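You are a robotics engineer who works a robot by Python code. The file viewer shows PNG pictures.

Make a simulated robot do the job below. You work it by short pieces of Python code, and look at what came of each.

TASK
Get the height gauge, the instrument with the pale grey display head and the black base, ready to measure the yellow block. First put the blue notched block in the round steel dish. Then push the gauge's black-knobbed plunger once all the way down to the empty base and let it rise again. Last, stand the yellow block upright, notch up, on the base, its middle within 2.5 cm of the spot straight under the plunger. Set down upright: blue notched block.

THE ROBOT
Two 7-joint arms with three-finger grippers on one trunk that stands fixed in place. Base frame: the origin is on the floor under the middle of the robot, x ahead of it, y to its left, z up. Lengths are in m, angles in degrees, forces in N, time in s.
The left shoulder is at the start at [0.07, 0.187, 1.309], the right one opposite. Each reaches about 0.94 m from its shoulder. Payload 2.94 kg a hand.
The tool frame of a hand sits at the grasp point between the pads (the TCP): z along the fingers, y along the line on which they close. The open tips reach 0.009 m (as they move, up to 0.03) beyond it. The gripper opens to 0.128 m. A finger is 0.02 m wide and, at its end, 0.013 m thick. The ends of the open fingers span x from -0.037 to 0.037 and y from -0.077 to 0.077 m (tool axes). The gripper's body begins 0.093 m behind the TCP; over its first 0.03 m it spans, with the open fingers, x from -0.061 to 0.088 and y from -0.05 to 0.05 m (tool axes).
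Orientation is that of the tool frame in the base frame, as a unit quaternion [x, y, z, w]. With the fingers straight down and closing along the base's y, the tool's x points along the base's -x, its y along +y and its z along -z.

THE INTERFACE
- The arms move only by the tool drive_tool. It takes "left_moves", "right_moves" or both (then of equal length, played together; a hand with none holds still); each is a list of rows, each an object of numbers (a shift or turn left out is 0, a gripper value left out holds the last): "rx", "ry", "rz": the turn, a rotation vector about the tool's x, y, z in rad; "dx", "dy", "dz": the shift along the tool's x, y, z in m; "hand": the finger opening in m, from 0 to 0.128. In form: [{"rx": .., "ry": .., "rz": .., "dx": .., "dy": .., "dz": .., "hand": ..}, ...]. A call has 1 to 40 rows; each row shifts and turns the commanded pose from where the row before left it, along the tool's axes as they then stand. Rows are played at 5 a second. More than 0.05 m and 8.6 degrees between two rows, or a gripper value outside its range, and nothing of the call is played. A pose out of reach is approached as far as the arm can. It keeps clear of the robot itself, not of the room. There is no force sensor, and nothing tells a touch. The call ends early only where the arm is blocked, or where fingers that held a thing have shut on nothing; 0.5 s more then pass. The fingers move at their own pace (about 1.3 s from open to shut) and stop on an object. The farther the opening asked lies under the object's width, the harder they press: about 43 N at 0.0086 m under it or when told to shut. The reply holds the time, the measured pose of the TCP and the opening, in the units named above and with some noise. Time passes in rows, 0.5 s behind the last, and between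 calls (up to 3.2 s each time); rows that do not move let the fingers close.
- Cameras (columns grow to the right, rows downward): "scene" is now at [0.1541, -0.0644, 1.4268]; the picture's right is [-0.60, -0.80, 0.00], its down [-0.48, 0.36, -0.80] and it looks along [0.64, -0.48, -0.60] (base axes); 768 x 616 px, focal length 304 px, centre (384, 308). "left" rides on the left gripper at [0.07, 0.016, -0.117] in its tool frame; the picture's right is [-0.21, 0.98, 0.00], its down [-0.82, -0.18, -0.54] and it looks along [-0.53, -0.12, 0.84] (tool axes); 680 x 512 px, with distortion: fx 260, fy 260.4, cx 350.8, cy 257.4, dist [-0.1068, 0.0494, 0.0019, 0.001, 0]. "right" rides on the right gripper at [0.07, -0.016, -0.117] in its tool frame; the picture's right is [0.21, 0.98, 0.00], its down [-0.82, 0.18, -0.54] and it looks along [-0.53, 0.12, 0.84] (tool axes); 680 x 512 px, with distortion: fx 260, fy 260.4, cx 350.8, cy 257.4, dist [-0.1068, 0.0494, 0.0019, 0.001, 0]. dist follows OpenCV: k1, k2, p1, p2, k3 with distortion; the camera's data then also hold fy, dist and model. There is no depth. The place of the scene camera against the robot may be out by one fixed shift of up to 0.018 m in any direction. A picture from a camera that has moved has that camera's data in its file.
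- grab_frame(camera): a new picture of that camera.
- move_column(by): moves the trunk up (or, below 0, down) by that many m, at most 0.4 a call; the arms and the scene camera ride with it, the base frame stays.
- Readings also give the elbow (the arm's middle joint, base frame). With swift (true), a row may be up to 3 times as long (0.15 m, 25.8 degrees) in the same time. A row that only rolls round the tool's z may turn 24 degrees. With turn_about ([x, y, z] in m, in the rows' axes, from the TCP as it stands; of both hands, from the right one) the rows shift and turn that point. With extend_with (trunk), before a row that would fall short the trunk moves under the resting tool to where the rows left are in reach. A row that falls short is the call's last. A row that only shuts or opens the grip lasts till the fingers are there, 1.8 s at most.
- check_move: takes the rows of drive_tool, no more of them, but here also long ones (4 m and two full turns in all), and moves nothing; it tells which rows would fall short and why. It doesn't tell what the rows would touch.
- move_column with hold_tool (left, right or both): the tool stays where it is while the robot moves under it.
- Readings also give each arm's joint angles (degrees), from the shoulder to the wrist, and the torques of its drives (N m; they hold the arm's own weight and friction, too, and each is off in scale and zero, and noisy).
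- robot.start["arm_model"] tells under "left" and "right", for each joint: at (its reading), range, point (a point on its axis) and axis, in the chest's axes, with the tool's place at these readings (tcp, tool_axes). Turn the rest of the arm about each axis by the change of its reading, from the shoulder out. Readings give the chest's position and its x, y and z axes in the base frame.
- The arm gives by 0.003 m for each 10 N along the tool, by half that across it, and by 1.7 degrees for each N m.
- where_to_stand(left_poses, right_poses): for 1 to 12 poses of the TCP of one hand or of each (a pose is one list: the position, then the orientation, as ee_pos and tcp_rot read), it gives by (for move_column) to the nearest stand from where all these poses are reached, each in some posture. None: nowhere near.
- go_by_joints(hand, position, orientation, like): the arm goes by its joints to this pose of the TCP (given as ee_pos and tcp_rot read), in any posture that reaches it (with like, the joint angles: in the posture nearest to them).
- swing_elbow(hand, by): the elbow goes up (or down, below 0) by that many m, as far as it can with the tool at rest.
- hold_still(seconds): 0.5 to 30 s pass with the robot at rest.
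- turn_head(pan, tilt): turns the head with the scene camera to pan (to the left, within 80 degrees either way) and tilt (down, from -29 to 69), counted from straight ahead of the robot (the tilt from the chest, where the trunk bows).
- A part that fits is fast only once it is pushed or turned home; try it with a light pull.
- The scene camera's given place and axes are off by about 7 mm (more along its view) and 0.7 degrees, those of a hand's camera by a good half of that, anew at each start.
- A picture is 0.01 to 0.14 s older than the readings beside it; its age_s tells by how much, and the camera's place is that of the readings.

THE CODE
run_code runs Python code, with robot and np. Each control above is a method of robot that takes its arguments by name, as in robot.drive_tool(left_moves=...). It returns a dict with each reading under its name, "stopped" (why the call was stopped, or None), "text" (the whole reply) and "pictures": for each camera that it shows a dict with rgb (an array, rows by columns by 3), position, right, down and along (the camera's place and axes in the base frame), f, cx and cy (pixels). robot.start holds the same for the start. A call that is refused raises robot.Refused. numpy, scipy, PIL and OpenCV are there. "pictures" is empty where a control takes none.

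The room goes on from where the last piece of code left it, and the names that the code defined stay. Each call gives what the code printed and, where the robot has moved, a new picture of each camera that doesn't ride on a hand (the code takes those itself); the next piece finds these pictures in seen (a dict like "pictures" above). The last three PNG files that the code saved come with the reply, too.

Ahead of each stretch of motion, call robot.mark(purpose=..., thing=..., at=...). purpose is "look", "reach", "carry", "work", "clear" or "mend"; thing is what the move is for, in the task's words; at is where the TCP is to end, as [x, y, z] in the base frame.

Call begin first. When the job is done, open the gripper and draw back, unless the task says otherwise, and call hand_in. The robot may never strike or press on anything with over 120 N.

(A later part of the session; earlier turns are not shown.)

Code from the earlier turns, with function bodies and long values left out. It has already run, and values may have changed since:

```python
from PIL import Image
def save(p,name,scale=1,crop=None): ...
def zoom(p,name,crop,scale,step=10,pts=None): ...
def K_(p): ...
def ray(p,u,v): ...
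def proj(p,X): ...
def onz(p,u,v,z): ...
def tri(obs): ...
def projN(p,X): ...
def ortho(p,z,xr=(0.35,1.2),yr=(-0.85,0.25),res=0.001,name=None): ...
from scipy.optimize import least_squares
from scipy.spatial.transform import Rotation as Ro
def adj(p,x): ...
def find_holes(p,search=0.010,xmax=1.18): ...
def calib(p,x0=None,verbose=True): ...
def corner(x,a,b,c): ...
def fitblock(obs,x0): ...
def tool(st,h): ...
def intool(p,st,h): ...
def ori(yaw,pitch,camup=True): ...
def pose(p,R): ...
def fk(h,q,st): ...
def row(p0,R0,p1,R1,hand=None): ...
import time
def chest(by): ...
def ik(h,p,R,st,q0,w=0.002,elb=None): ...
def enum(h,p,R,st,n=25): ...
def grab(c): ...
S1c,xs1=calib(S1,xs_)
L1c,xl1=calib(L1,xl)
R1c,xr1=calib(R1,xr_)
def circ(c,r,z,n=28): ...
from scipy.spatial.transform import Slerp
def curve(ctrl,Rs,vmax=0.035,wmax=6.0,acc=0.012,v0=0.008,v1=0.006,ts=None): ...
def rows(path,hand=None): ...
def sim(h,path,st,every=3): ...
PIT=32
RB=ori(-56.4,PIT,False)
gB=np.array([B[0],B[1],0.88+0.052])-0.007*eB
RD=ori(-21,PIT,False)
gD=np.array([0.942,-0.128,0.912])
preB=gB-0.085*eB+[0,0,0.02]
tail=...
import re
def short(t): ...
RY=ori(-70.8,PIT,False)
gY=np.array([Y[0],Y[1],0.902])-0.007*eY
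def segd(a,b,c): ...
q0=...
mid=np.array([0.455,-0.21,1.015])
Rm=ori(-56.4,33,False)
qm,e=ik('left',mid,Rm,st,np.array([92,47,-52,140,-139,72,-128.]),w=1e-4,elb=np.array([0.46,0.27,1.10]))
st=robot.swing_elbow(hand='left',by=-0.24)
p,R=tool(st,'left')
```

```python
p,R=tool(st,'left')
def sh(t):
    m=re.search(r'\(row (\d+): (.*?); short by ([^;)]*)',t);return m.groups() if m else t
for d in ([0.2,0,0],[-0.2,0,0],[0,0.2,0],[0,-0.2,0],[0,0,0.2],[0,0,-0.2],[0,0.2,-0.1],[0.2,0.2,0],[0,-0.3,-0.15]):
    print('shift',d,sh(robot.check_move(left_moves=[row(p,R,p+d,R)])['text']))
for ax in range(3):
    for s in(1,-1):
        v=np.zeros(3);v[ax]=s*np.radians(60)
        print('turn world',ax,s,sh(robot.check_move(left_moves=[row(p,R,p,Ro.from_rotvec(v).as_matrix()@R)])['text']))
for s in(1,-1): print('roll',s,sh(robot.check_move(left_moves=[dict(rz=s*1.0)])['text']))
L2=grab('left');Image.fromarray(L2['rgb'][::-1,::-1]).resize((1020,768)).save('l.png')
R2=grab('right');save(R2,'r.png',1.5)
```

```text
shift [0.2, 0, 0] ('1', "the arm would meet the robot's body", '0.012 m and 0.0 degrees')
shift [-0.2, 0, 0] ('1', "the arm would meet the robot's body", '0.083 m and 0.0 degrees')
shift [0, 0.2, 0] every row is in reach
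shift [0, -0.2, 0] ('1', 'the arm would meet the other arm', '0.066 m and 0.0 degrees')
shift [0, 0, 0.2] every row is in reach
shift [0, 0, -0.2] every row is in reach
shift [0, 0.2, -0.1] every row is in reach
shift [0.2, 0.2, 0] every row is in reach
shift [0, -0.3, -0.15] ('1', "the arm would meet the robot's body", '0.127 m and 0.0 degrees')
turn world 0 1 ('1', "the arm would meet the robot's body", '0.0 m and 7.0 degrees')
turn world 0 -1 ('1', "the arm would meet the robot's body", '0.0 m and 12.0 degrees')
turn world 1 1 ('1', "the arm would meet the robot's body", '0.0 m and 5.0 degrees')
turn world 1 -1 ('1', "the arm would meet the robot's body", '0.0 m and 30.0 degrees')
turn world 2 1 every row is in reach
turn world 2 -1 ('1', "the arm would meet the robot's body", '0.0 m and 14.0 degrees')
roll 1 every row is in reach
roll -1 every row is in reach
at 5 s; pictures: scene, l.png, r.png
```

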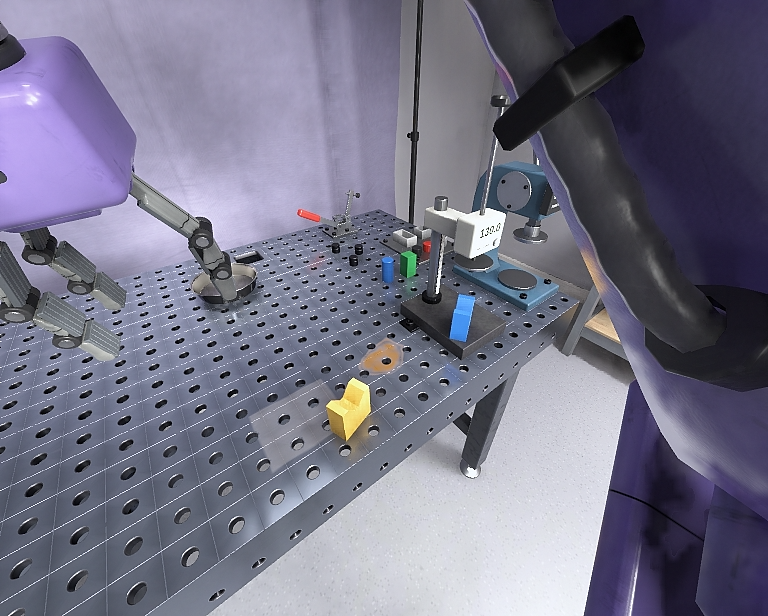

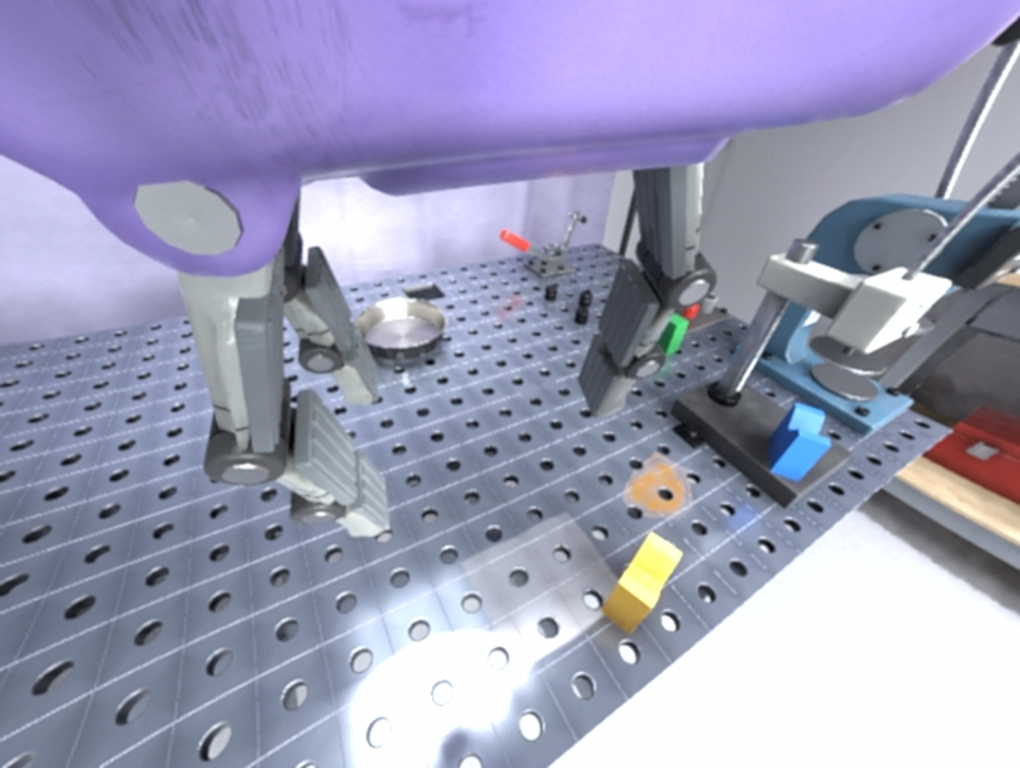

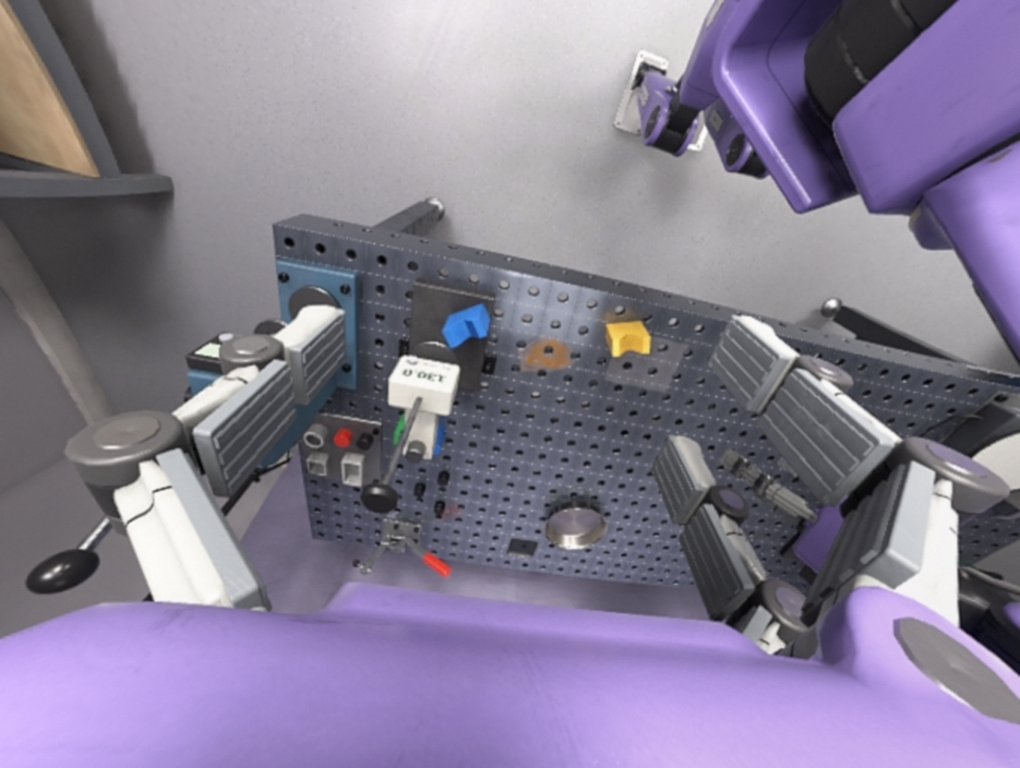

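```python
def gj(h,m,RR,q):
    return robot.go_by_joints(hand=h,position=pose(m,RR)[:3],orientation=pose(m,RR)[3:],like=[float(v) for v in q])
sl=Slerp([0,1],Ro.from_matrix([R,RB]))
for m,f in [([0.51,-0.15,1.04],0.7),([0.52,-0.11,1.06],0.5),([0.51,-0.07,1.09],0.25)]:
    RR=sl([f])[0].as_matrix()
    qm,e=ik('left',np.array(m),RR,st,np.array([110,47,-60,130,-120,72,-120.]),w=1e-4,elb=np.array([0.46,0.27,1.14]));print(m,np.round(qm),round(e,3))
    try:
        st=gj('left',m,RR,qm);print(st['text']);break
    except robot.Refused as ex: print(ex)
```

```text
[0.51, -0.15, 1.04] [ 108.   47.  -58.  129. -125.   75. -117.] 0.002
it found no way there; nothing moved
[0.52, -0.11, 1.06] [ 106.   47.  -48.  126. -114.   88. -117.] 0.002
it found no way there; nothing moved
[0.51, -0.07, 1.09] [ 107.   44.  -39.  122. -104.  104. -112.] 0.001
it found no way there; nothing moved
at 5 s; pictures: scene
```

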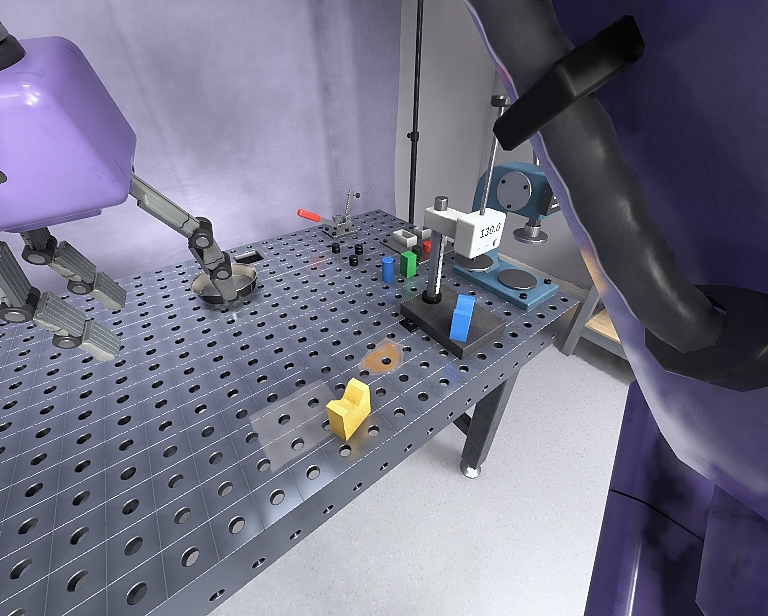

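```python
pR,RR0=tool(st,'right')
pr=curve([pR,[0.45,-0.45,1.36],[0.501,-0.469,1.32]],[RR0,RR0])
path=curve([p,[0.5,-0.12,1.03],[0.42,-0.30,0.975],preB],[R,RB,RB],ts=[0,0.88,1])
rr=rows(pr);ll=rows(path)+tail
print(robot.check_move(right_moves=rr+[{}]*len(ll),left_moves=[{}]*len(rr)+ll)['text'])
print('idle',robot.check_move(left_moves=[{}]*39)['text'])
# detours: down first, left first
for via in ([0.5,-0.04,0.99],[0.5,0.1,1.0],[0.42,0.0,1.0],[0.6,0.1,1.05],[0.6,0.2,1.0]):
  for f in(0,0.5,1):
    Rv=sl([f])[0].as_matrix();via=np.array(via)
    print(via,f,sh(robot.check_move(left_moves=[row(p,R,via,Rv),row(via,Rv,preB,RB)]+tail)['text']))
R2c,_=calib(R2,xr1)
for z in(1.3,1.33,1.36,1.4): print('lever ball',onz(R2c,42,380,z))
```

```text
left hand would fall short: row 18, 19, 20, 21, 22, 23, 24, 25, 26, 27 (row 18: the arm would meet the robot's body; short by 0.032 m and 5.0 degrees; another posture of the arm reaches the last pose; with extend_with the robot looks for a place from which the rows are in reach)
idle every row is in reach
[ 0.5  -0.04  0.99] 0 ('2', "the arm would meet the robot's body", '0.151 m and 25.0 degrees')
[ 0.5  -0.04  0.99] 0.5 ('1', "the arm would meet the robot's body", '0.023 m and 5.0 degrees')
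[ 0.5  -0.04  0.99] 1 ('1', "the arm would meet the robot's body", '0.068 m and 27.0 degrees')
[0.5 0.1 1. ] 0 ('2', "the arm would meet the robot's body", '0.159 m and 19.0 degrees')
[0.5 0.1 1. ] 0.5 ('2', "the arm would meet the robot's body", '0.427 m and 25.0 degrees')
[0.5 0.1 1. ] 1 ('1', "the arm would meet the robot's body", '0.003 m and 1.0 degrees')
[0.42 0.   1.  ] 0 ('2', "the arm would meet the robot's body", '0.158 m and 24.0 degrees')
[0.42 0.   1.  ] 0.5 ('1', 'joint 1, 4 at its end (1 is at the shoulder)', '0.046 m and 8.0 degrees')
[0.42 0.   1.  ] 1 ('1', 'joint 1, 4 at its end (1 is at the shoulder)', '0.076 m and 27.0 degrees')
[0.6  0.1  1.05] 0 ('2', "the arm would meet the robot's body", '0.147 m and 16.0 degrees')
[0.6  0.1  1.05] 0.5 ('2', "the arm would meet the robot's body", '0.404 m and 22.0 degrees')
[0.6  0.1  1.05] 1 ('1', "the arm would meet the robot's body", '0.036 m and 11.0 degrees')
[0.6 0.2 1. ] 0 ('2', "the arm would meet the robot's body", '0.334 m and 31.0 degrees')
[0.6 0.2 1. ] 0.5 ('1', "the arm would meet the robot's body", '0.004 m and 0.0 degrees')
[0.6 0.2 1. ] 1 ('1', "the arm would meet the robot's body", '0.076 m and 15.0 degrees')
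177 holes; shift [ 0.0016  0.0016 -0.0026] rot deg [0.1097 0.0126 0.1211] med res 0.11708890997331878
lever ball [ 0.5743 -0.7018  1.3   ]
lever ball [ 0.5124 -0.6499  1.33  ]
lever ball [ 0.4506 -0.598   1.36  ]
lever ball [ 0.3681 -0.5288  1.4   ]
at 5 s; pictures: scene
```

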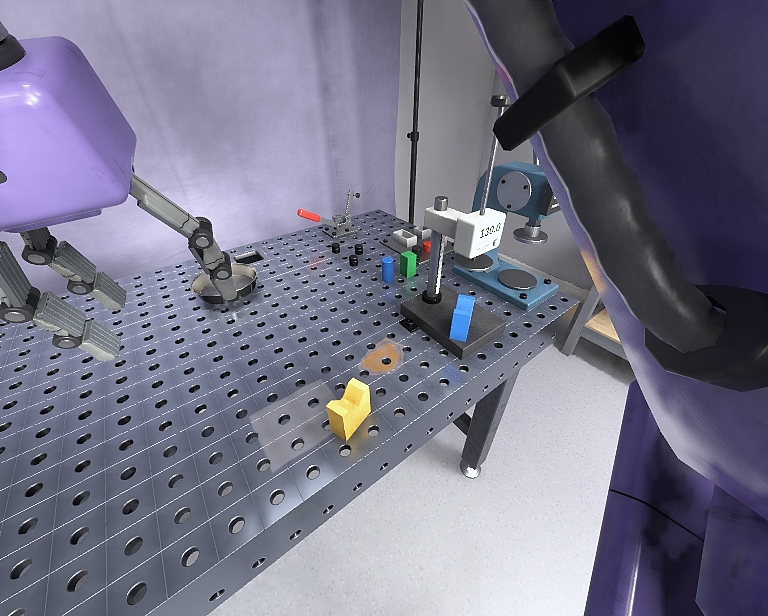

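```python
L2c,xl2=calib(L2,xl1)
o1,d1=ray(L2c,942/1.5,196/1.5);o2,d2=ray(L2c,1010/1.5,45/1.5);n=np.cross(d1,d2)
o,d=ray(R2c,42,380);print('ball',o+d*((o1-o)@n)/(d@n))
print(tri([(L2c,1015/1.5,30/1.5),(R2c,42,380)]))
# null-space direction at the present posture
q=np.array(st['left_joint angles'])
for ez in (1.42,1.38,1.34,1.3,1.25,1.2,1.15):
    qq,e=ik('left',p,R,st,q,w=1e-4,elb=np.array([0.35+(1.41-ez)*0.6,0.3,ez]));print(np.round(qq),round(e,2),np.round(fk('left',qq,st)[2][3],3))
# camera-up alternative by rows
RU=ori(-56.4,PIT,True)
for via,Rv in [([0.52,-0.1,1.05],ori(-100,60,True)),([0.52,-0.1,1.05],ori(0,60,True)),([0.52,-0.15,1.05],ori(-80,40,True))]:
    via=np.array(via);print(sh(robot.check_move(left_moves=[row(p,R,via,Rv),row(via,Rv,preB,RU),row(preB,RU,gB,RU)])['text']))
```

```text
126 holes; shift [-0.0029 -0.001   0.0009] rot deg [-0.2666 -0.3068 -0.1889] med res 0.1779568179337332
ball [ 0.0048 -0.2239  1.5763]
(array([ 0.1512, -0.2795,  1.5708]), [array([68.6, 34.8]), array([ -14.7, -167. ])])
[ 168.   60. -109.  117.  -62.   62. -115.] 0.0 [0.337 0.319 1.424]
[ 158.   62.  -96.  117.  -68.   70. -111.] 0.0 [0.365 0.332 1.386]
[ 146.   62.  -81.  117.  -73.   78. -108.] 0.0 [0.393 0.338 1.342]
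[ 135.   59.  -67.  117.  -78.   88. -105.] 0.0 [0.418 0.336 1.296]
[ 125.   54.  -53.  116.  -83.   98. -104.] 0.0 [0.442 0.321 1.241]
[ 117.   48.  -43.  116.  -88.  108. -103.] 0.0 [0.457 0.3   1.195]
[ 113.   44.  -37.  116.  -91.  114. -103.] 0.0 [0.464 0.282 1.167]
('2', "the arm would meet the robot's body", '0.147 m and 26.0 degrees')
('1', "the arm would meet the robot's body", '0.062 m and 100.0 degrees')
('1', "the arm would meet the robot's body", '0.006 m and 5.0 degrees')
at 5 s; pictures: scene
```

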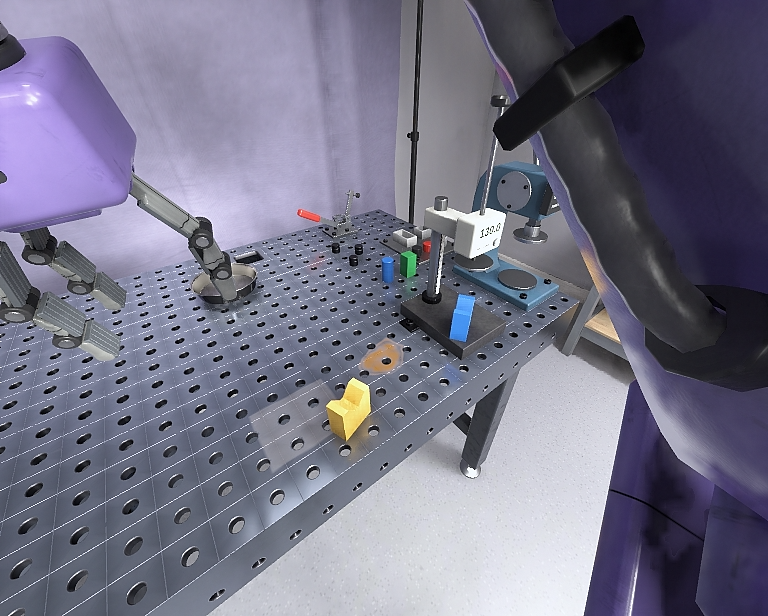

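```python
pv,e=tri([(S1c,513,191),(L2c,897/1.5,240/1.5)]);print(pv,e)
o1,d1=ray(R2c,42,380);o2,d2=ray(R2c,72,346);n=np.cross(d1,d2)
yy=pv[1]+((o1-pv)@n)/n[1];print(yy)
for y in(-0.72,-0.75,-0.78,yy):print(o1+d1*(y-o1[1])/d1[1])
zoom(R2,'r.png',(0,180,260,420),4,10)
Image.fromarray(L2['rgb'][::-1,::-1]).crop((460,0,680,300)).resize((880,1200),Image.BICUBIC).save('l.png')
```

```text
[ 0.254  -0.0712  1.3061] [array([ -757. , -1284.3]), array([59.5, 93.4])]
-0.4704228177788684
[ 0.596  -0.72    1.2895]
[ 0.6318 -0.75    1.2721]
[ 0.6675 -0.78    1.2548]
[ 0.2986 -0.4704  1.4337]
at 5 s; pictures: r.png, l.png
```

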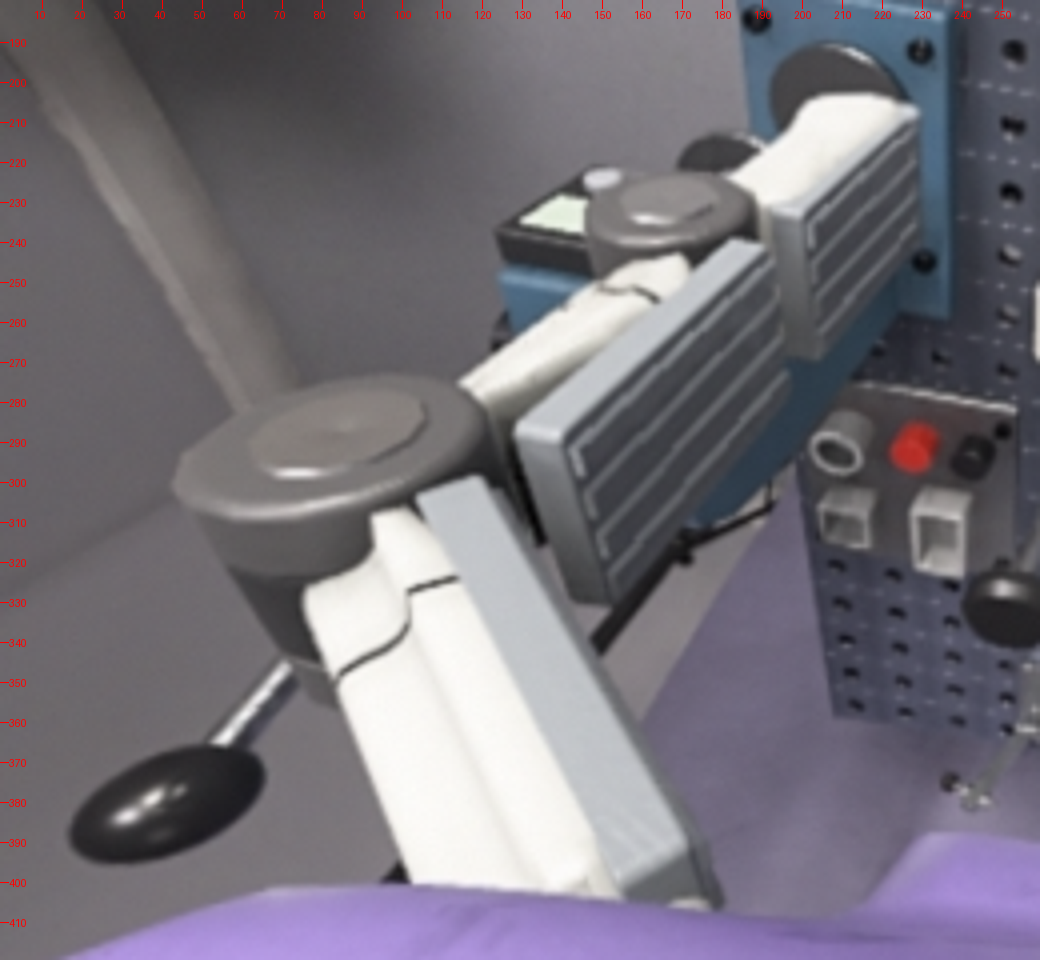

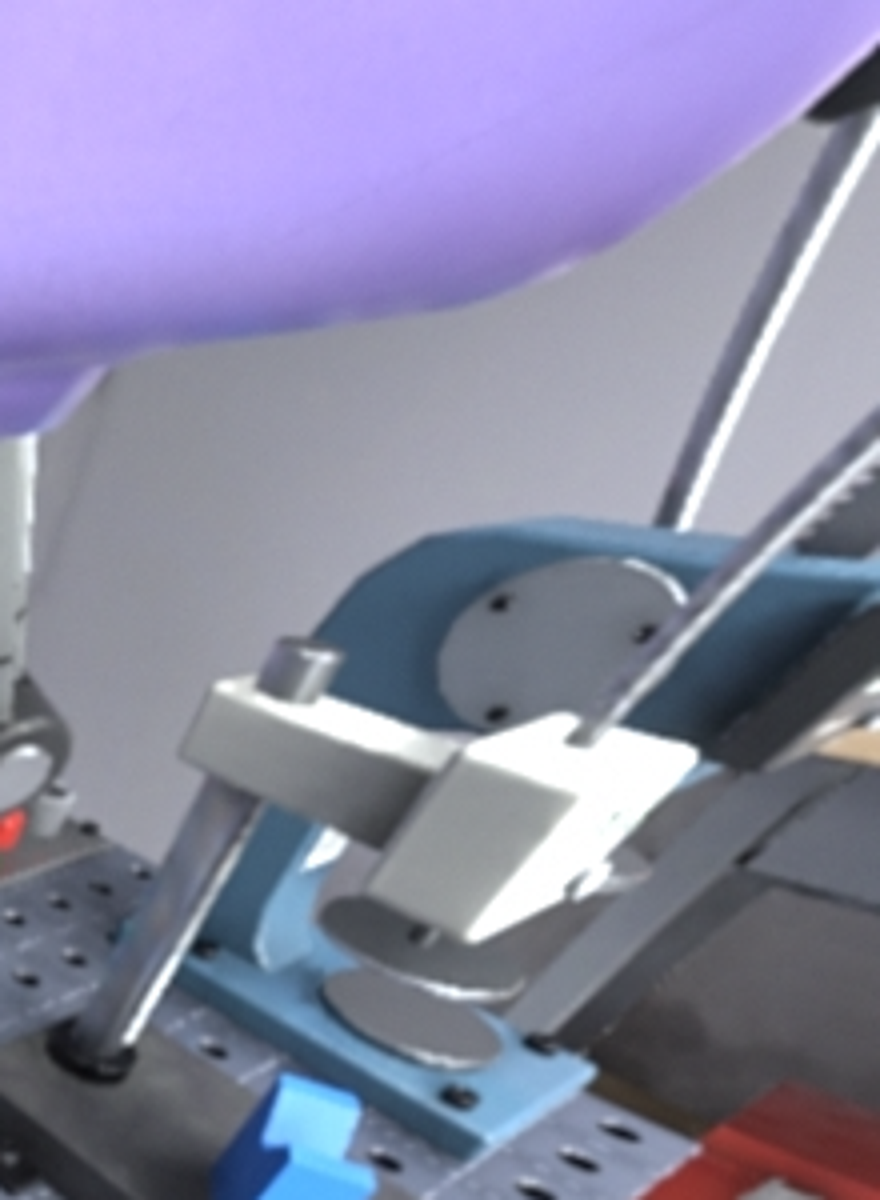

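```python
st=robot.swing_elbow(hand='left',by=-0.17);print(st['text'])
```

```text
clock: 5.4
left_ee_pos: [0.4981, -0.039, 1.1299]
left_tcp_rot: [0.136, 0.979, -0.075, 0.135]
left_grip_width: 0.0847
left_joint angles: [162.8, 61.1, -102.0, 116.7, -65.4, 65.8, -112.4]
left_joint torques: [20.43, 2.33, 8.31, -4.37, -0.38, -0.31, -0.08]
left_elbow: [0.3484, 0.3257, 1.4031]
left hand out of reach, approached as far as the arm can: row 1
right_ee_pos: [0.2903, -0.3922, 1.3581]
right_tcp_rot: [0.0, 1.0, -0.002, -0.001]
right_grip_width: 0.1281
right_joint angles: [169.4, 14.8, 69.7, 99.1, 34.3, 111.9, 78.1]
right_joint torques: [14.06, -2.48, -5.32, -8.15, 0.12, 0.14, -0.05]
right_elbow: [0.3338, -0.0934, 1.4453]
trunk travel left (down, up): [-0.361, 0.186]
chest position: [0.0624, -0.0011, 1.1542]
chest axes: [[0.8534, 0.0, -0.5212], [0.0, 1.0, 0.0], [0.5212, 0.0, 0.8534]]
head pan, tilt: [-36.7, 37.1]
at 5 s; pictures: scene
```

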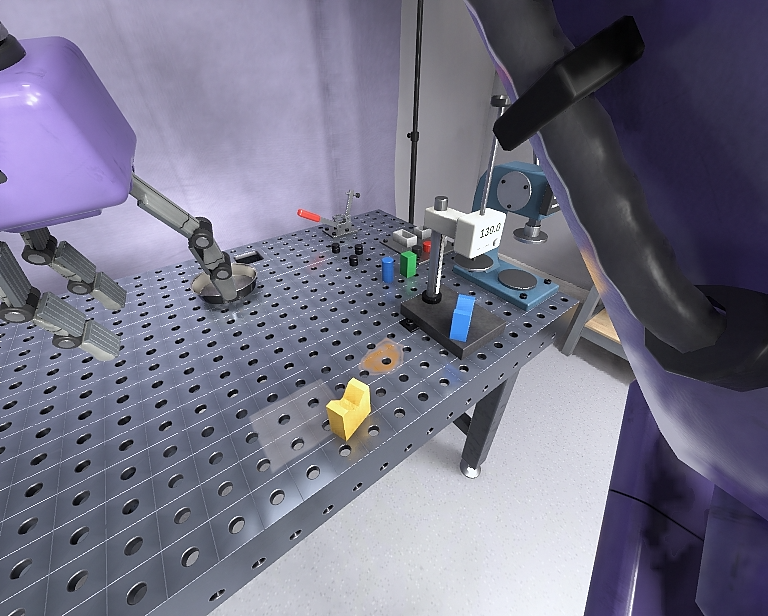

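```python
pR,RR0=tool(st,'right');DOWN=np.diag([-1.,1,-1])
wait=np.array([0.432,-0.462,1.345])
pr=curve([pR,wait],[RR0,DOWN])
c=robot.check_move(right_moves=rows(pr))['text'];print(c)
if c.startswith('every'):
    robot.mark(purpose='reach',thing="gauge's black-knobbed plunger",at=[float(v) for v in wait])
    st=robot.drive_tool(right_moves=rows(pr,0.0));print(st['text'])
    R3=grab('right');save(R3,'r.png',1.5)
```

```text
every row is in reach
clock: 7.2
left_ee_pos: [0.4981, -0.0388, 1.1298]
left_tcp_rot: [0.135, 0.979, -0.074, 0.136]
left_grip_width: 0.0847
left_joint angles: [162.7, 61.1, -102.1, 116.8, -65.5, 65.7, -112.3]
left_joint torques: [20.02, 1.98, 8.3, -4.56, -0.31, -0.24, -0.09]
left_elbow: [0.3484, 0.3257, 1.4031]
right_ee_pos: [0.4297, -0.4638, 1.3436]
right_tcp_rot: [0.002, 1.0, 0.003, 0.002]
right_grip_width: 0.0
right_joint angles: [166.7, 26.1, 85.0, 76.4, 47.0, 111.7, 99.4]
right_joint torques: [17.56, -6.5, -7.05, -6.82, 0.18, -0.03, -0.1]
right_elbow: [0.3606, -0.1686, 1.439]
right joints allow a turn about the tool's z of: [10.0, -270.0]
trunk travel left (down, up): [-0.361, 0.186]
chest position: [0.0629, 0.0006, 1.1554]
chest axes: [[0.8537, 0.0, -0.5208], [0.0, 1.0, 0.0], [0.5208, 0.0, 0.8537]]
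head pan, tilt: [-36.7, 37.1]
at 7 s; pictures: scene, r.png
```

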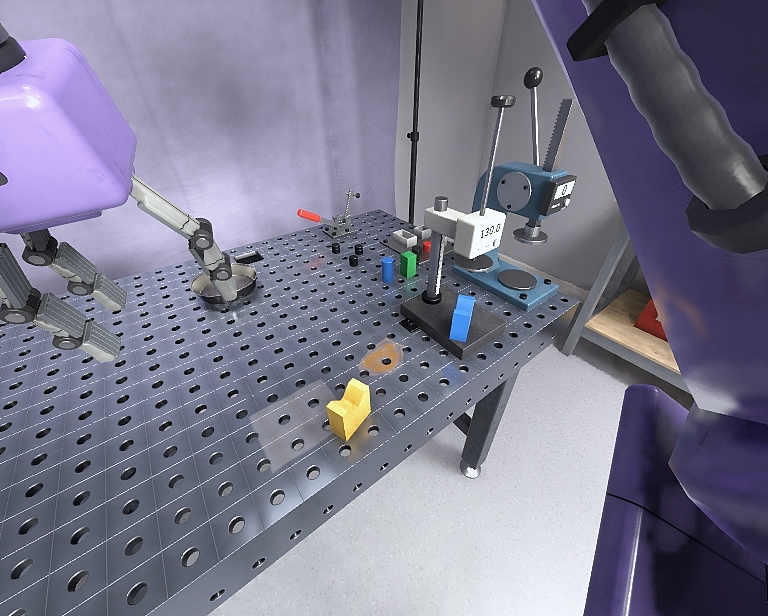

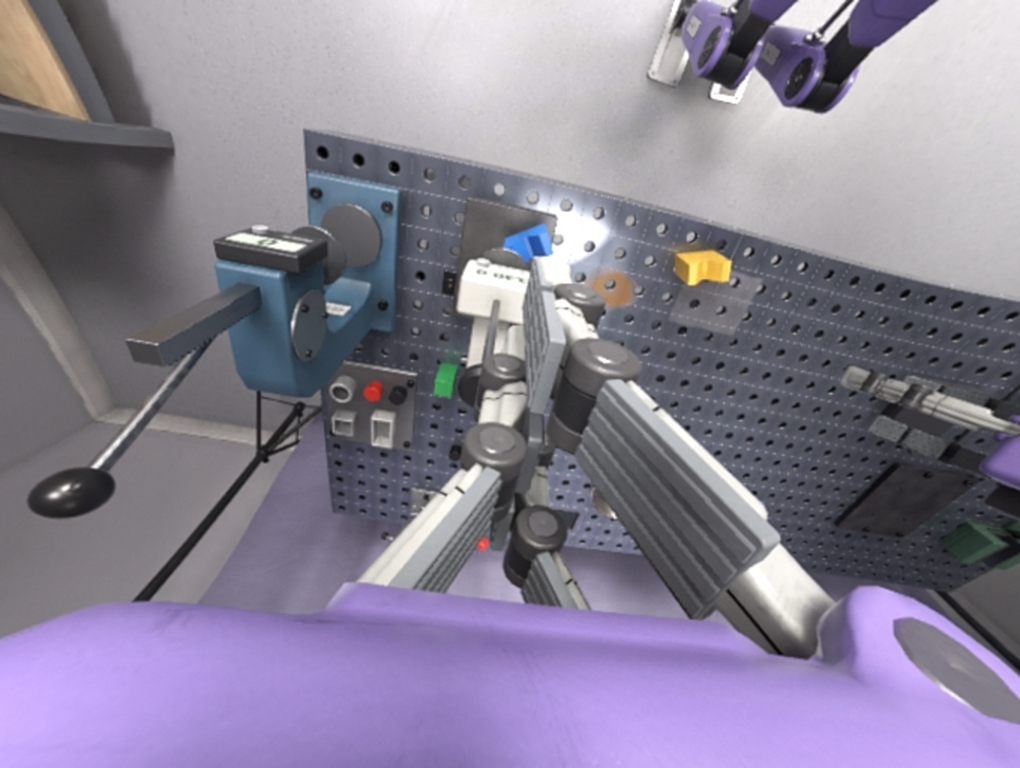

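```python
robot.mark(purpose='reach',thing='blue notched block',at=[float(v) for v in gB])
p,R=tool(st,'left');sl=Slerp([0,1],Ro.from_matrix([R,RB]))
for m,f,eb in [([0.465,-0.19,1.02],0.97,[0.46,0.28,1.10]),([0.51,-0.15,1.04],0.7,[0.46,0.27,1.14]),([0.52,-0.11,1.06],0.5,[0.46,0.27,1.14])]:
    RR=sl([f])[0].as_matrix()
    qm,e=ik('left',np.array(m),RR,st,np.array([110,47,-60,130,-120,72,-120.]),w=1e-4,elb=np.array(eb));print(m,np.round(qm),round(e,3))
    try:
        st=gj('left',m,RR,qm);print(st['text']);break
    except robot.Refused as ex: print(ex)
```

```text
[0.465, -0.19, 1.02] [ 104.   43.  -65.  135. -143.   69. -116.] 0.001
it found no way there; nothing moved
[0.51, -0.15, 1.04] [ 108.   47.  -59.  129. -125.   75. -116.] 0.002
it found no way there; nothing moved
[0.52, -0.11, 1.06] [ 106.   46.  -48.  126. -115.   88. -117.] 0.002
it found no way there; nothing moved
at 7 s; pictures: scene
```

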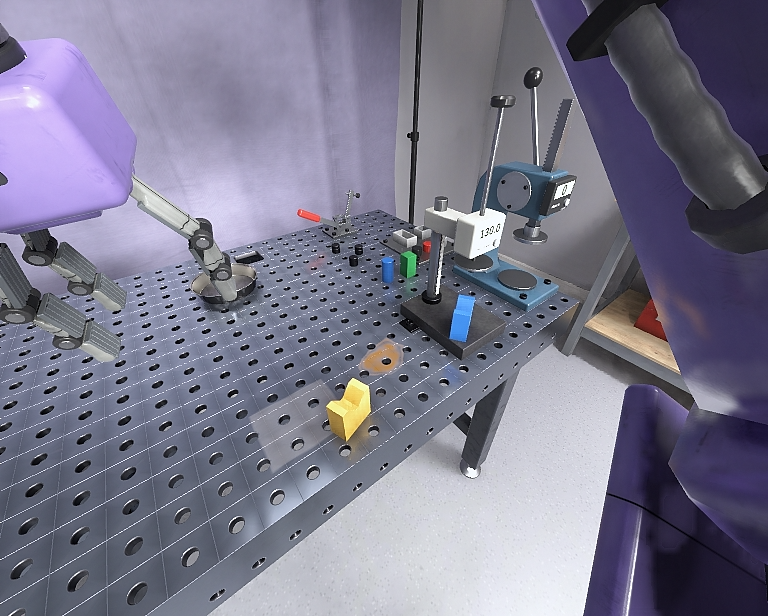

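```python
done=False
for m,f in [([0.52,-0.11,1.06],0.5),([0.505,-0.06,1.10],0.2)]:
  for eb in([0.45,0.3,1.22],[0.42,0.32,1.29],[0.39,0.32,1.34],[0.35,0.32,1.39]):
    RR=sl([f])[0].as_matrix()
    qm,e=ik('left',np.array(m),RR,st,np.array([140,57,-80,125,-90,72,-112.]),w=1e-4,elb=np.array(eb));print(m,np.round(qm),round(e,3))
    try:
        t0=time.time();st=gj('left',m,RR,qm);print(st['text']);done=True;break
    except robot.Refused as ex: print(ex,round(time.time()-t0,2))
  if done:break
```

```text
[0.52, -0.11, 1.06] [ 121.   55.  -66.  127. -109.   72. -111.] 0.002
it found no way there; nothing moved 2.86
[0.52, -0.11, 1.06] [ 136.   58.  -85.  127. -107.   59. -106.] 0.0
it found no way there; nothing moved 0.11
[0.52, -0.11, 1.06] [ 148.   58.  -98.  127. -105.   49. -103.] 0.0
it found no way there; nothing moved 0.14
[0.52, -0.11, 1.06] [ 159.   55. -112.  127. -104.   39.  -99.] 0.002
it found no way there; nothing moved 0.15
[0.505, -0.06, 1.1] [ 119.   53.  -53.  122.  -94.   92. -108.] 0.002
it found no way there; nothing moved 1.84
[0.505, -0.06, 1.1] [ 134.   60.  -72.  123.  -88.   77. -107.] 0.001
it found no way there; nothing moved 0.13
[0.505, -0.06, 1.1] [ 147.   62.  -88.  123.  -83.   66. -108.] 0.001
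it found no way there; nothing moved 0.15
[0.505, -0.06, 1.1] [ 161.   61. -105.  123.  -78.   55. -110.] 0.0
it found no way there; nothing moved 0.17
at 10 s; pictures: scene
```

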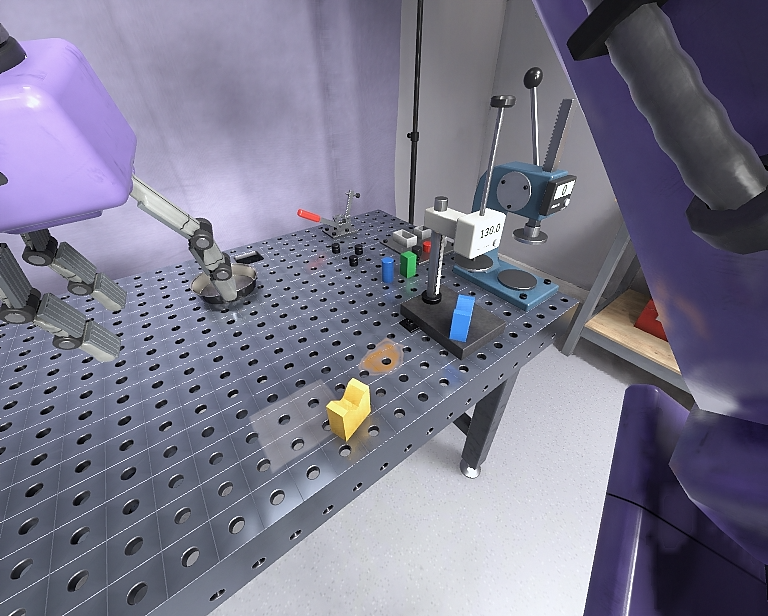

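```python
st=robot.turn_head(pan=-18,tilt=43);print(st['text'])
p,R=tool(st,'left')
for c1,c2 in [([0.5,-0.12,1.03],[0.42,-0.30,0.975]),([0.52,-0.14,1.02],[0.44,-0.31,0.97])]:
    path=curve([p,c1,c2,preB],[R,RB,RB],ts=[0,0.88,1])
    print(len(path),robot.check_move(left_moves=rows(path)+tail)['text'])
```

```text
clock: 12.9
left_ee_pos: [0.4979, -0.0389, 1.1299]
left_tcp_rot: [0.134, 0.979, -0.074, 0.134]
left_grip_width: 0.0847
left_joint angles: [162.7, 61.1, -102.0, 116.8, -65.4, 65.7, -112.3]
left_joint torques: [20.1, 2.33, 8.51, -4.16, -0.37, -0.28, -0.09]
left_elbow: [0.3484, 0.3257, 1.4031]
right_ee_pos: [0.4293, -0.4637, 1.3437]
right_tcp_rot: [0.001, 1.0, 0.003, 0.003]
right_grip_width: 0.0
right_joint angles: [166.8, 26.0, 84.9, 76.6, 47.1, 111.6, 99.3]
right_joint torques: [17.11, -5.49, -7.14, -6.89, 0.04, 0.0, -0.06]
right_elbow: [0.3591, -0.1664, 1.4402]
trunk travel left (down, up): [-0.361, 0.186]
chest position: [0.0627, 0.0006, 1.1554]
chest axes: [[0.8538, 0.0, -0.5206], [0.0, 1.0, 0.0], [0.5206, 0.0, 0.8538]]
head pan, tilt: [-19.8, 42.4]
14 left hand would fall short: row 8, 9, 10, 11, 12, 13, 14, 15, 16, 17, 18 (row 8: the arm would meet the robot's body; short by 0.032 m and 5.0 degrees; another posture of the arm reaches the last pose; with extend_with the robot looks for a place from which the rows are in reach)
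14 left hand would fall short: row 8, 9, 10, 11, 12, 13, 14, 15, 16, 17, 18 (row 8: the arm would meet the robot's body; short by 0.037 m and 6.0 degrees; another posture of the arm reaches the last pose; with extend_with the robot looks for a place from which the rows are in reach)
at 13 s; pictures: scene
```

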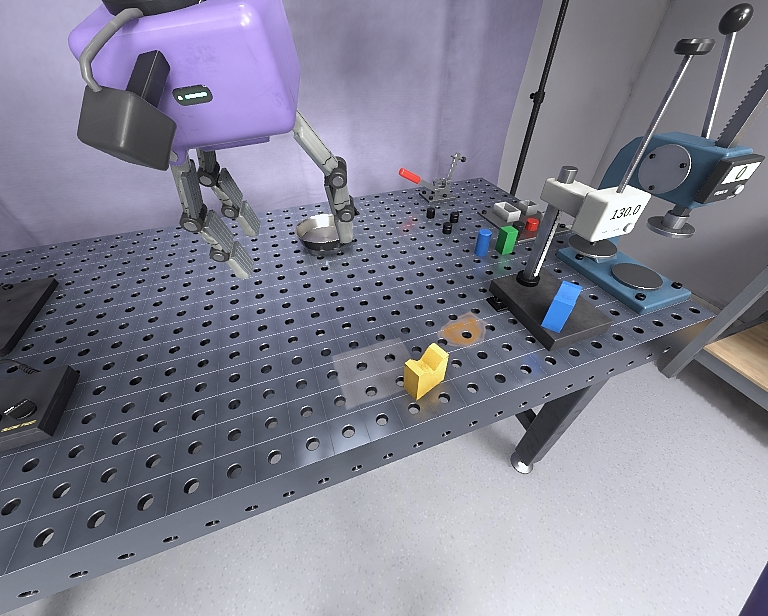

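```python
sl=Slerp([0,1],Ro.from_matrix([R,RB]))
for m,f,eb in [([0.465,-0.19,1.02],0.97,[0.46,0.28,1.10]),([0.52,-0.11,1.06],0.5,[0.46,0.27,1.14]),([0.52,-0.11,1.06],0.5,[0.42,0.32,1.29]),([0.52,-0.11,1.06],0.5,[0.39,0.32,1.34])]:
    RR=sl([f])[0].as_matrix()
    qm,e=ik('left',np.array(m),RR,st,np.array([110,47,-60,130,-120,72,-120.]),w=1e-4,elb=np.array(eb));print(m,np.round(qm),round(e,3))
    try:
        t0=time.time();st=gj('left',m,RR,qm);print(st['text']);break
    except robot.Refused as ex: print(ex,round(time.time()-t0,2))
```

```text
[0.465, -0.19, 1.02] [ 104.   43.  -65.  135. -143.   69. -116.] 0.001
it found no way there; nothing moved 4.04
[0.52, -0.11, 1.06] [ 106.   46.  -48.  126. -115.   88. -117.] 0.002
it found no way there; nothing moved 2.34
[0.52, -0.11, 1.06] [ 136.   58.  -85.  127. -106.   59. -106.] 0.0
it found no way there; nothing moved 0.16
[0.52, -0.11, 1.06] [ 148.   58.  -98.  127. -105.   49. -103.] 0.0
it found no way there; nothing moved 0.18
at 15 s; pictures: scene
```

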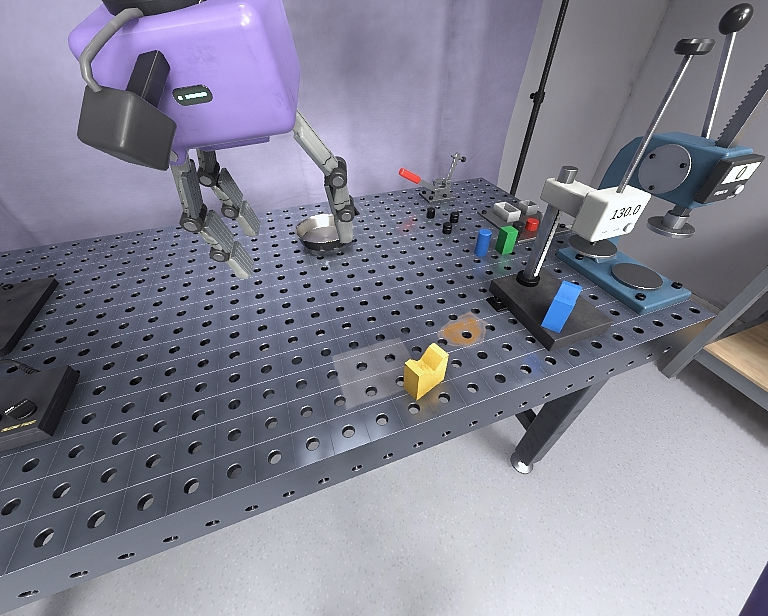

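```python
t0=time.time()
ds=[(np.linalg.norm(fk('left',[120,30,-60,j,0,20,0],st)[2][5]-fk('left',[120,30,-60,j,0,20,0],st)[2][1]),j) for j in range(2,30,4)];print(ds)
for j2 in(10,25,40,50,60,70,85):
    o=[]
    for j1 in range(100,171,10):
        a,b,P=fk('left',[j1,j2,-60,10,-60,20,-60],st)
        t=robot.check_move(left_moves=[row(p,R,a,b)])['text']
        o.append('OK ' if t.startswith('every') else ('alt' if 'another posture' in t else 'NO ')+('b' if 'body' in t else '-'))
    print(j2,o,round(time.time()-t0))
```

```text
[(np.float64(0.7009709133383403), 2), (np.float64(0.7023036835427537), 6), (np.float64(0.7027821599496356), 10), (np.float64(0.7024057568454649), 14), (np.float64(0.70117493498782), 18), (np.float64(0.6990912010733159), 22), (np.float64(0.6961571059985028), 26)]
10 ['NO b', 'NO b', 'NO b', 'NO b', 'NO b', 'NO b', 'NO b', 'NO b'] 6
25 ['NO b', 'NO b', 'NO b', 'NO b', 'NO b', 'NO b', 'NO b', 'NO b'] 11
40 ['NO b', 'NO b', 'NO b', 'NO b', 'NO b', 'NO b', 'alt-', 'alt-'] 19
50 ['NO b', 'NO b', 'NO b', 'NO b', 'NO b', 'NO b', 'OK ', 'OK '] 24
60 ['altb', 'NO b', 'NO b', 'NO b', 'NO b', 'NO b', 'OK ', 'OK '] 29
70 ['altb', 'altb', 'altb', 'NO b', 'NO b', 'NO -', 'alt-', 'alt-'] 34
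85 ['altb', 'altb', 'altb', 'NO -', 'NO -', 'NO -', 'alt-', 'alt-'] 38
at 18 s; pictures: scene
```

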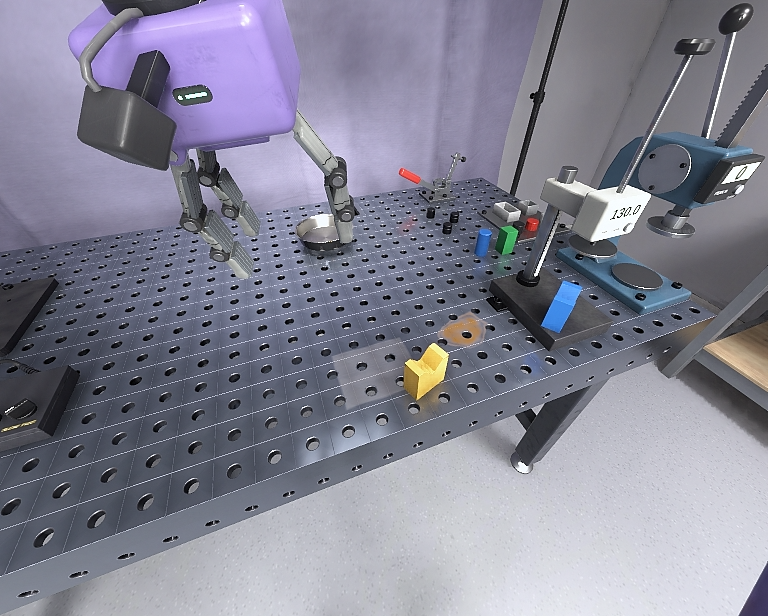

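```python
t0=time.time()
for j2 in(25,45,60,80):
    o=[]
    for j1 in range(110,171,10):
        a,b,P=fk('left',[j1,j2,-90,28,-60,20,-60],st)
        t=robot.check_move(left_moves=[row(p,R,a,b)])['text']
        o.append('OK ' if t.startswith('every') else ('alt' if 'another posture' in t else 'NO ')+('b' if 'body' in t else '-'))
    print(j2,o,round(time.time()-t0))
# where exactly do simple shifts stop, and what is the largest j1 possible there?
q=np.array(st['left_joint angles'])
def ikfix(h,pp,RR,st,q0,j,val):
    idx=[i for i in range(7) if i!=j]
    def full(x):
        qq=np.zeros(7);qq[idx]=x;qq[j]=val;return qq
    def f(x):
        a,b,P=fk(h,full(x),st);return np.r_[(a-pp)*100,Ro.from_matrix(RR.T@b).as_rotvec()*30]
    s=least_squares(f,np.array(q0)[idx],max_nfev=50);return full(s.x),np.linalg.norm(s.fun)
for d in ([0.3,0,0],[0,0,-0.5],[0.3,0.3,-0.1],[0,0.5,-0.3],[0,0.7,0],[0.2,-0.2,-0.1],[0.2,0,-0.3]):
    d=np.array(d);n=40
    s=sh(robot.check_move(left_moves=[row(p,R,p+d/n,R)]*n)['text']);print(d,s)
    if isinstance(s,tuple):
        pp=p+d*(int(s[0])-1)/n
        for v in(170,160,150,140): 
            qq,e=ikfix('left',pp,R,st,q,0,v);print('    ',np.round(qq),round(e,2))
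```

```text
25 ['altb', 'altb', 'altb', 'NO b', 'NO b', 'NO b', 'NO b'] 5
45 ['altb', 'altb', 'altb', 'NO b', 'NO b', 'OK ', 'OK '] 7
60 ['altb', 'altb', 'altb', 'NO b', 'altb', 'OK ', 'OK '] 11
80 ['altb', 'altb', 'altb', 'altb', 'altb', 'OK ', 'OK '] 14
[0.3 0.  0. ] ('31', "the arm would meet the robot's body", '0.006 m and 0.0 degrees')
     [ 170.   28. -154.   68.   -7.   55. -173.] 0.0
     [ 160.   40. -126.   68.  -41.   62. -154.] 0.0
     [ 150.   45. -105.   69.  -59.   71. -146.] 0.0
     [ 140.   46.  -86.   69.  -74.   80. -142.] 0.0
[ 0.   0.  -0.5] ('20', "the arm would meet the robot's body", '0.013 m and 0.0 degrees')
     [ 170.   25. -149.  124. -103.    8.  -69.] 0.0
     [ 160.   39. -136.  124. -100.   26.  -81.] 0.0
     [ 150.   47. -124.  124. -101.   39.  -85.] 0.0
     [ 140.   52. -112.  125. -103.   50.  -88.] 0.0
[ 0.3  0.3 -0.1] ('28', "the arm would meet the robot's body", '0.011 m and 0.0 degrees')
     [ 170.   54. -156.   87.  -26.   45. -179.] 0.0
     [ 160.   66. -134.   88.  -50.   54. -163.] 0.0
     [ 150.   71. -117.   88.  -62.   62. -157.] 0.0
     [ 140.   73. -101.   88.  -69.   68. -154.] 0.0
[ 0.   0.5 -0.3] ('33', "the arm would meet the robot's body", '0.008 m and 0.0 degrees')
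     [ 170.  117. -154.  120.  -89.   55. -165.] 0.0
     [ 160.  115. -146.  121.  -88.   53. -165.] 0.0
     [ 150.  114. -136.  121.  -87.   52. -165.] 0.0
     [ 140.  114. -127.  121.  -86.   51. -165.] 0.0
[0.  0.7 0. ] ('27', 'joint 1, 7 at its end (1 is at the shoulder)', '0.017 m and 0.0 degrees')
     [ 170.  119. -115.  107.  -72.   94. -173.] 0.0
     [ 160.  118. -106.  107.  -70.   93. -173.] 0.0
     [ 150.  118.  -97.  107.  -69.   91. -174.] 0.0
     [ 140.  118.  -88.  107.  -67.   90. -174.] 0.0
[ 0.2 -0.2 -0.1] ('24', "the arm would meet the robot's body", '0.004 m and 0.0 degrees')
     [ 170.   28. -132.   86.  -35.   45. -138.] 0.0
     [ 160.   35. -116.   87.  -56.   54. -126.] 0.0
     [ 150.   39. -100.   87.  -69.   64. -120.] 0.0
     [ 140.   39.  -86.   87.  -80.   75. -117.] 0.0
[ 0.2  0.  -0.3] ('24', "the arm would meet the robot's body", '0.009 m and 0.0 degrees')
     [ 170.   28. -153.  103.  -18.   21. -159.] 0.0
     [ 160.   42. -135.  103.  -60.   33. -127.] 0.0
     [ 150.   49. -120.  104.  -75.   44. -119.] 0.0
     [ 140.   53. -106.  104.  -84.   55. -117.] 0.0
at 21 s; pictures: scene
```

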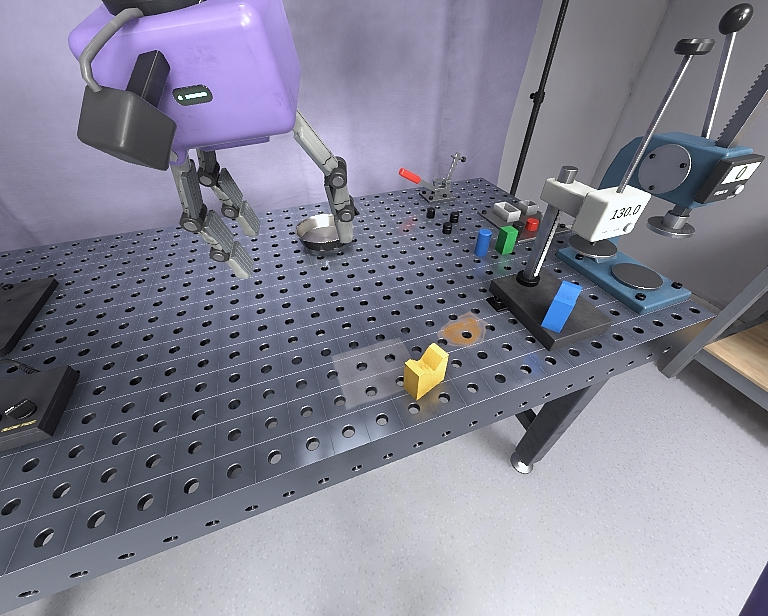

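```python
def probes():
    p,R=tool(st,'left')
    for d in ([0.2,0,0],[-0.2,0,0],[0,-0.3,-0.15]):
        print('shift',d,sh(robot.check_move(left_moves=[row(p,R,p+d,R)])['text']))
    for ax in range(3):
        for s in(1,-1):
            v=np.zeros(3);v[ax]=s*np.radians(60)
            print('turn world',ax,s,sh(robot.check_move(left_moves=[row(p,R,p,Ro.from_rotvec(v).as_matrix()@R)])['text']))
probes()
S4=grab('scene');print({k:v for k,v in S4.items() if k!='rgb'})
def j1floor(h,qa):
    p,R=tool(st,h);path=[(p,R)];js=list(np.arange(168,109,-2.0))
    for j in js:
        a,b,P=fk(h,[j]+qa,st);path.append((a,b))
    s=sh(robot.check_move(**{h+'_moves':rows(path)})['text'])
    print(h,qa,s,js[int(s[0])-1] if isinstance(s,tuple) else '')
for j2 in(45,60,80): j1floor('left',[j2,-140,30,-30,40,-130])
for j2 in(45,60,80): j1floor('right',[j2,110,30,30,60,100])
```

```text
shift [0.2, 0, 0] ('1', "the arm would meet the robot's body", '0.011 m and 0.0 degrees')
shift [-0.2, 0, 0] ('1', "the arm would meet the robot's body", '0.04 m and 0.0 degrees')
shift [0, -0.3, -0.15] ('1', "the arm would meet the robot's body", '0.164 m and 0.0 degrees')
turn world 0 1 ('1', "the arm would meet the robot's body", '0.0 m and 18.0 degrees')
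turn world 0 -1 ('1', "the arm would meet the robot's body", '0.0 m and 12.0 degrees')
turn world 1 1 ('1', "the arm would meet the robot's body", '0.0 m and 5.0 degrees')
turn world 1 -1 ('1', 'joint 1, 4 at its end (1 is at the shoulder)', '0.0 m and 17.0 degrees')
turn world 2 1 every row is in reach
turn world 2 -1 ('1', "the arm would meet the robot's body", '0.0 m and 14.0 degrees')
{'position': array([ 0.2178, -0.0347,  1.2786]), 'right': array([-0.3384, -0.941 ,  0.    ]), 'down': array([-0.6349,  0.2284, -0.7381]), 'along': array([ 0.6945, -0.2498, -0.6747]), 'f': 304.0, 'cx': 384.0, 'cy': 308.0, 'age_s': 0.094}
left [45, -140, 30, -30, 40, -130] ('1', "the arm would meet the robot's body", '0.006 m and 1.0 degrees') 168.0
left [60, -140, 30, -30, 40, -130] ('1', "the arm would meet the robot's body", '0.012 m and 2.0 degrees') 168.0
left [80, -140, 30, -30, 40, -130] ('1', "the arm would meet the robot's body", '0.023 m and 3.0 degrees') 168.0
right [45, 110, 30, 30, 60, 100] ('2', "the arm would meet the robot's body", '0.018 m and 2.0 degrees') 166.0
right [60, 110, 30, 30, 60, 100] ('2', "the arm would meet the robot's body", '0.013 m and 2.0 degrees') 166.0
right [80, 110, 30, 30, 60, 100] ('1', "the arm would meet the robot's body", '0.011 m and 1.0 degrees') 168.0
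at 23 s; pictures: scene
```

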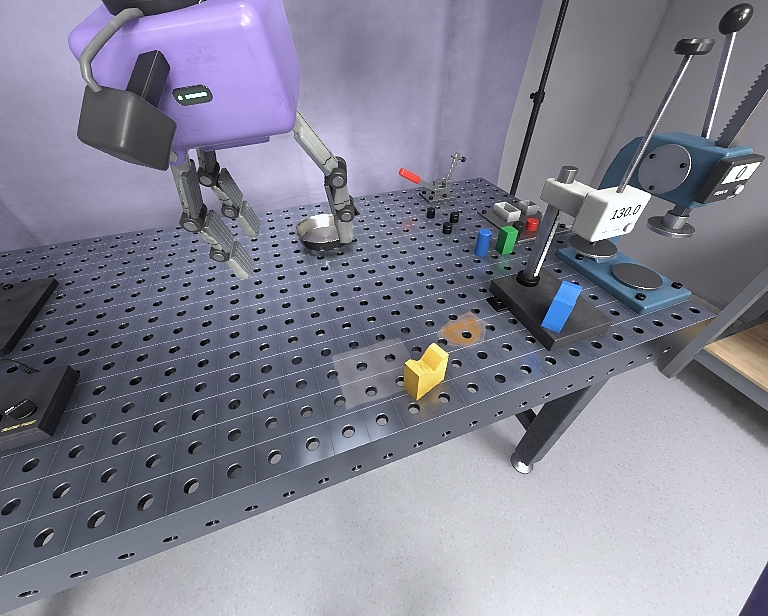

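```python
def narrow(h,j1,j2,j3,j4=100,j6=111):
    best=None
    for j5 in range(-160,161,10):
      for s in(1,-1):
        a,b,P=fk(h,[j1,j2,j3,j4,j5,s*j6,0],st);ax=P[5]-P[1];ax/=np.linalg.norm(ax)
        v=b[:,2]@ax
        if best is None or v<best[0]:best=(v,a,b,j5,s)
    return best[1],best[2]
def oracle(h,a,b):
    p,R=tool(st,h)
    t=robot.check_move(**{h+'_moves':[row(p,R,a,b)]})['text']
    return 'OK ' if t.startswith('every') else ('alt' if 'another posture' in t else ' - ')
t0=time.time()
J3=[-140,-115,-90,-65,-40,-15,10,40]
print('   ',J3)
for j1 in(110,120,130,140,150,160,168):
    print(j1,[oracle('left',*narrow('left',j1,58,j3)) for j3 in J3],round(time.time()-t0))
```

```text
[-140, -115, -90, -65, -40, -15, 10, 40]
110 ['alt', 'alt', 'alt', 'alt', 'alt', 'alt', 'alt', 'alt'] 7
120 ['alt', 'alt', 'alt', 'alt', 'alt', 'alt', 'alt', 'alt'] 11
130 ['alt', 'alt', 'alt', 'alt', ' - ', 'alt', ' - ', 'alt'] 16
140 ['alt', 'alt', 'OK ', 'OK ', 'alt', 'alt', ' - ', 'alt'] 20
150 ['alt', 'OK ', 'OK ', ' - ', ' - ', 'alt', ' - ', 'alt'] 25
160 ['OK ', 'OK ', 'OK ', 'alt', 'alt', 'alt', 'alt', ' - '] 29
168 ['OK ', 'OK ', ' - ', ' - ', 'alt', 'alt', 'alt', ' - '] 34
at 26 s; pictures: scene
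```

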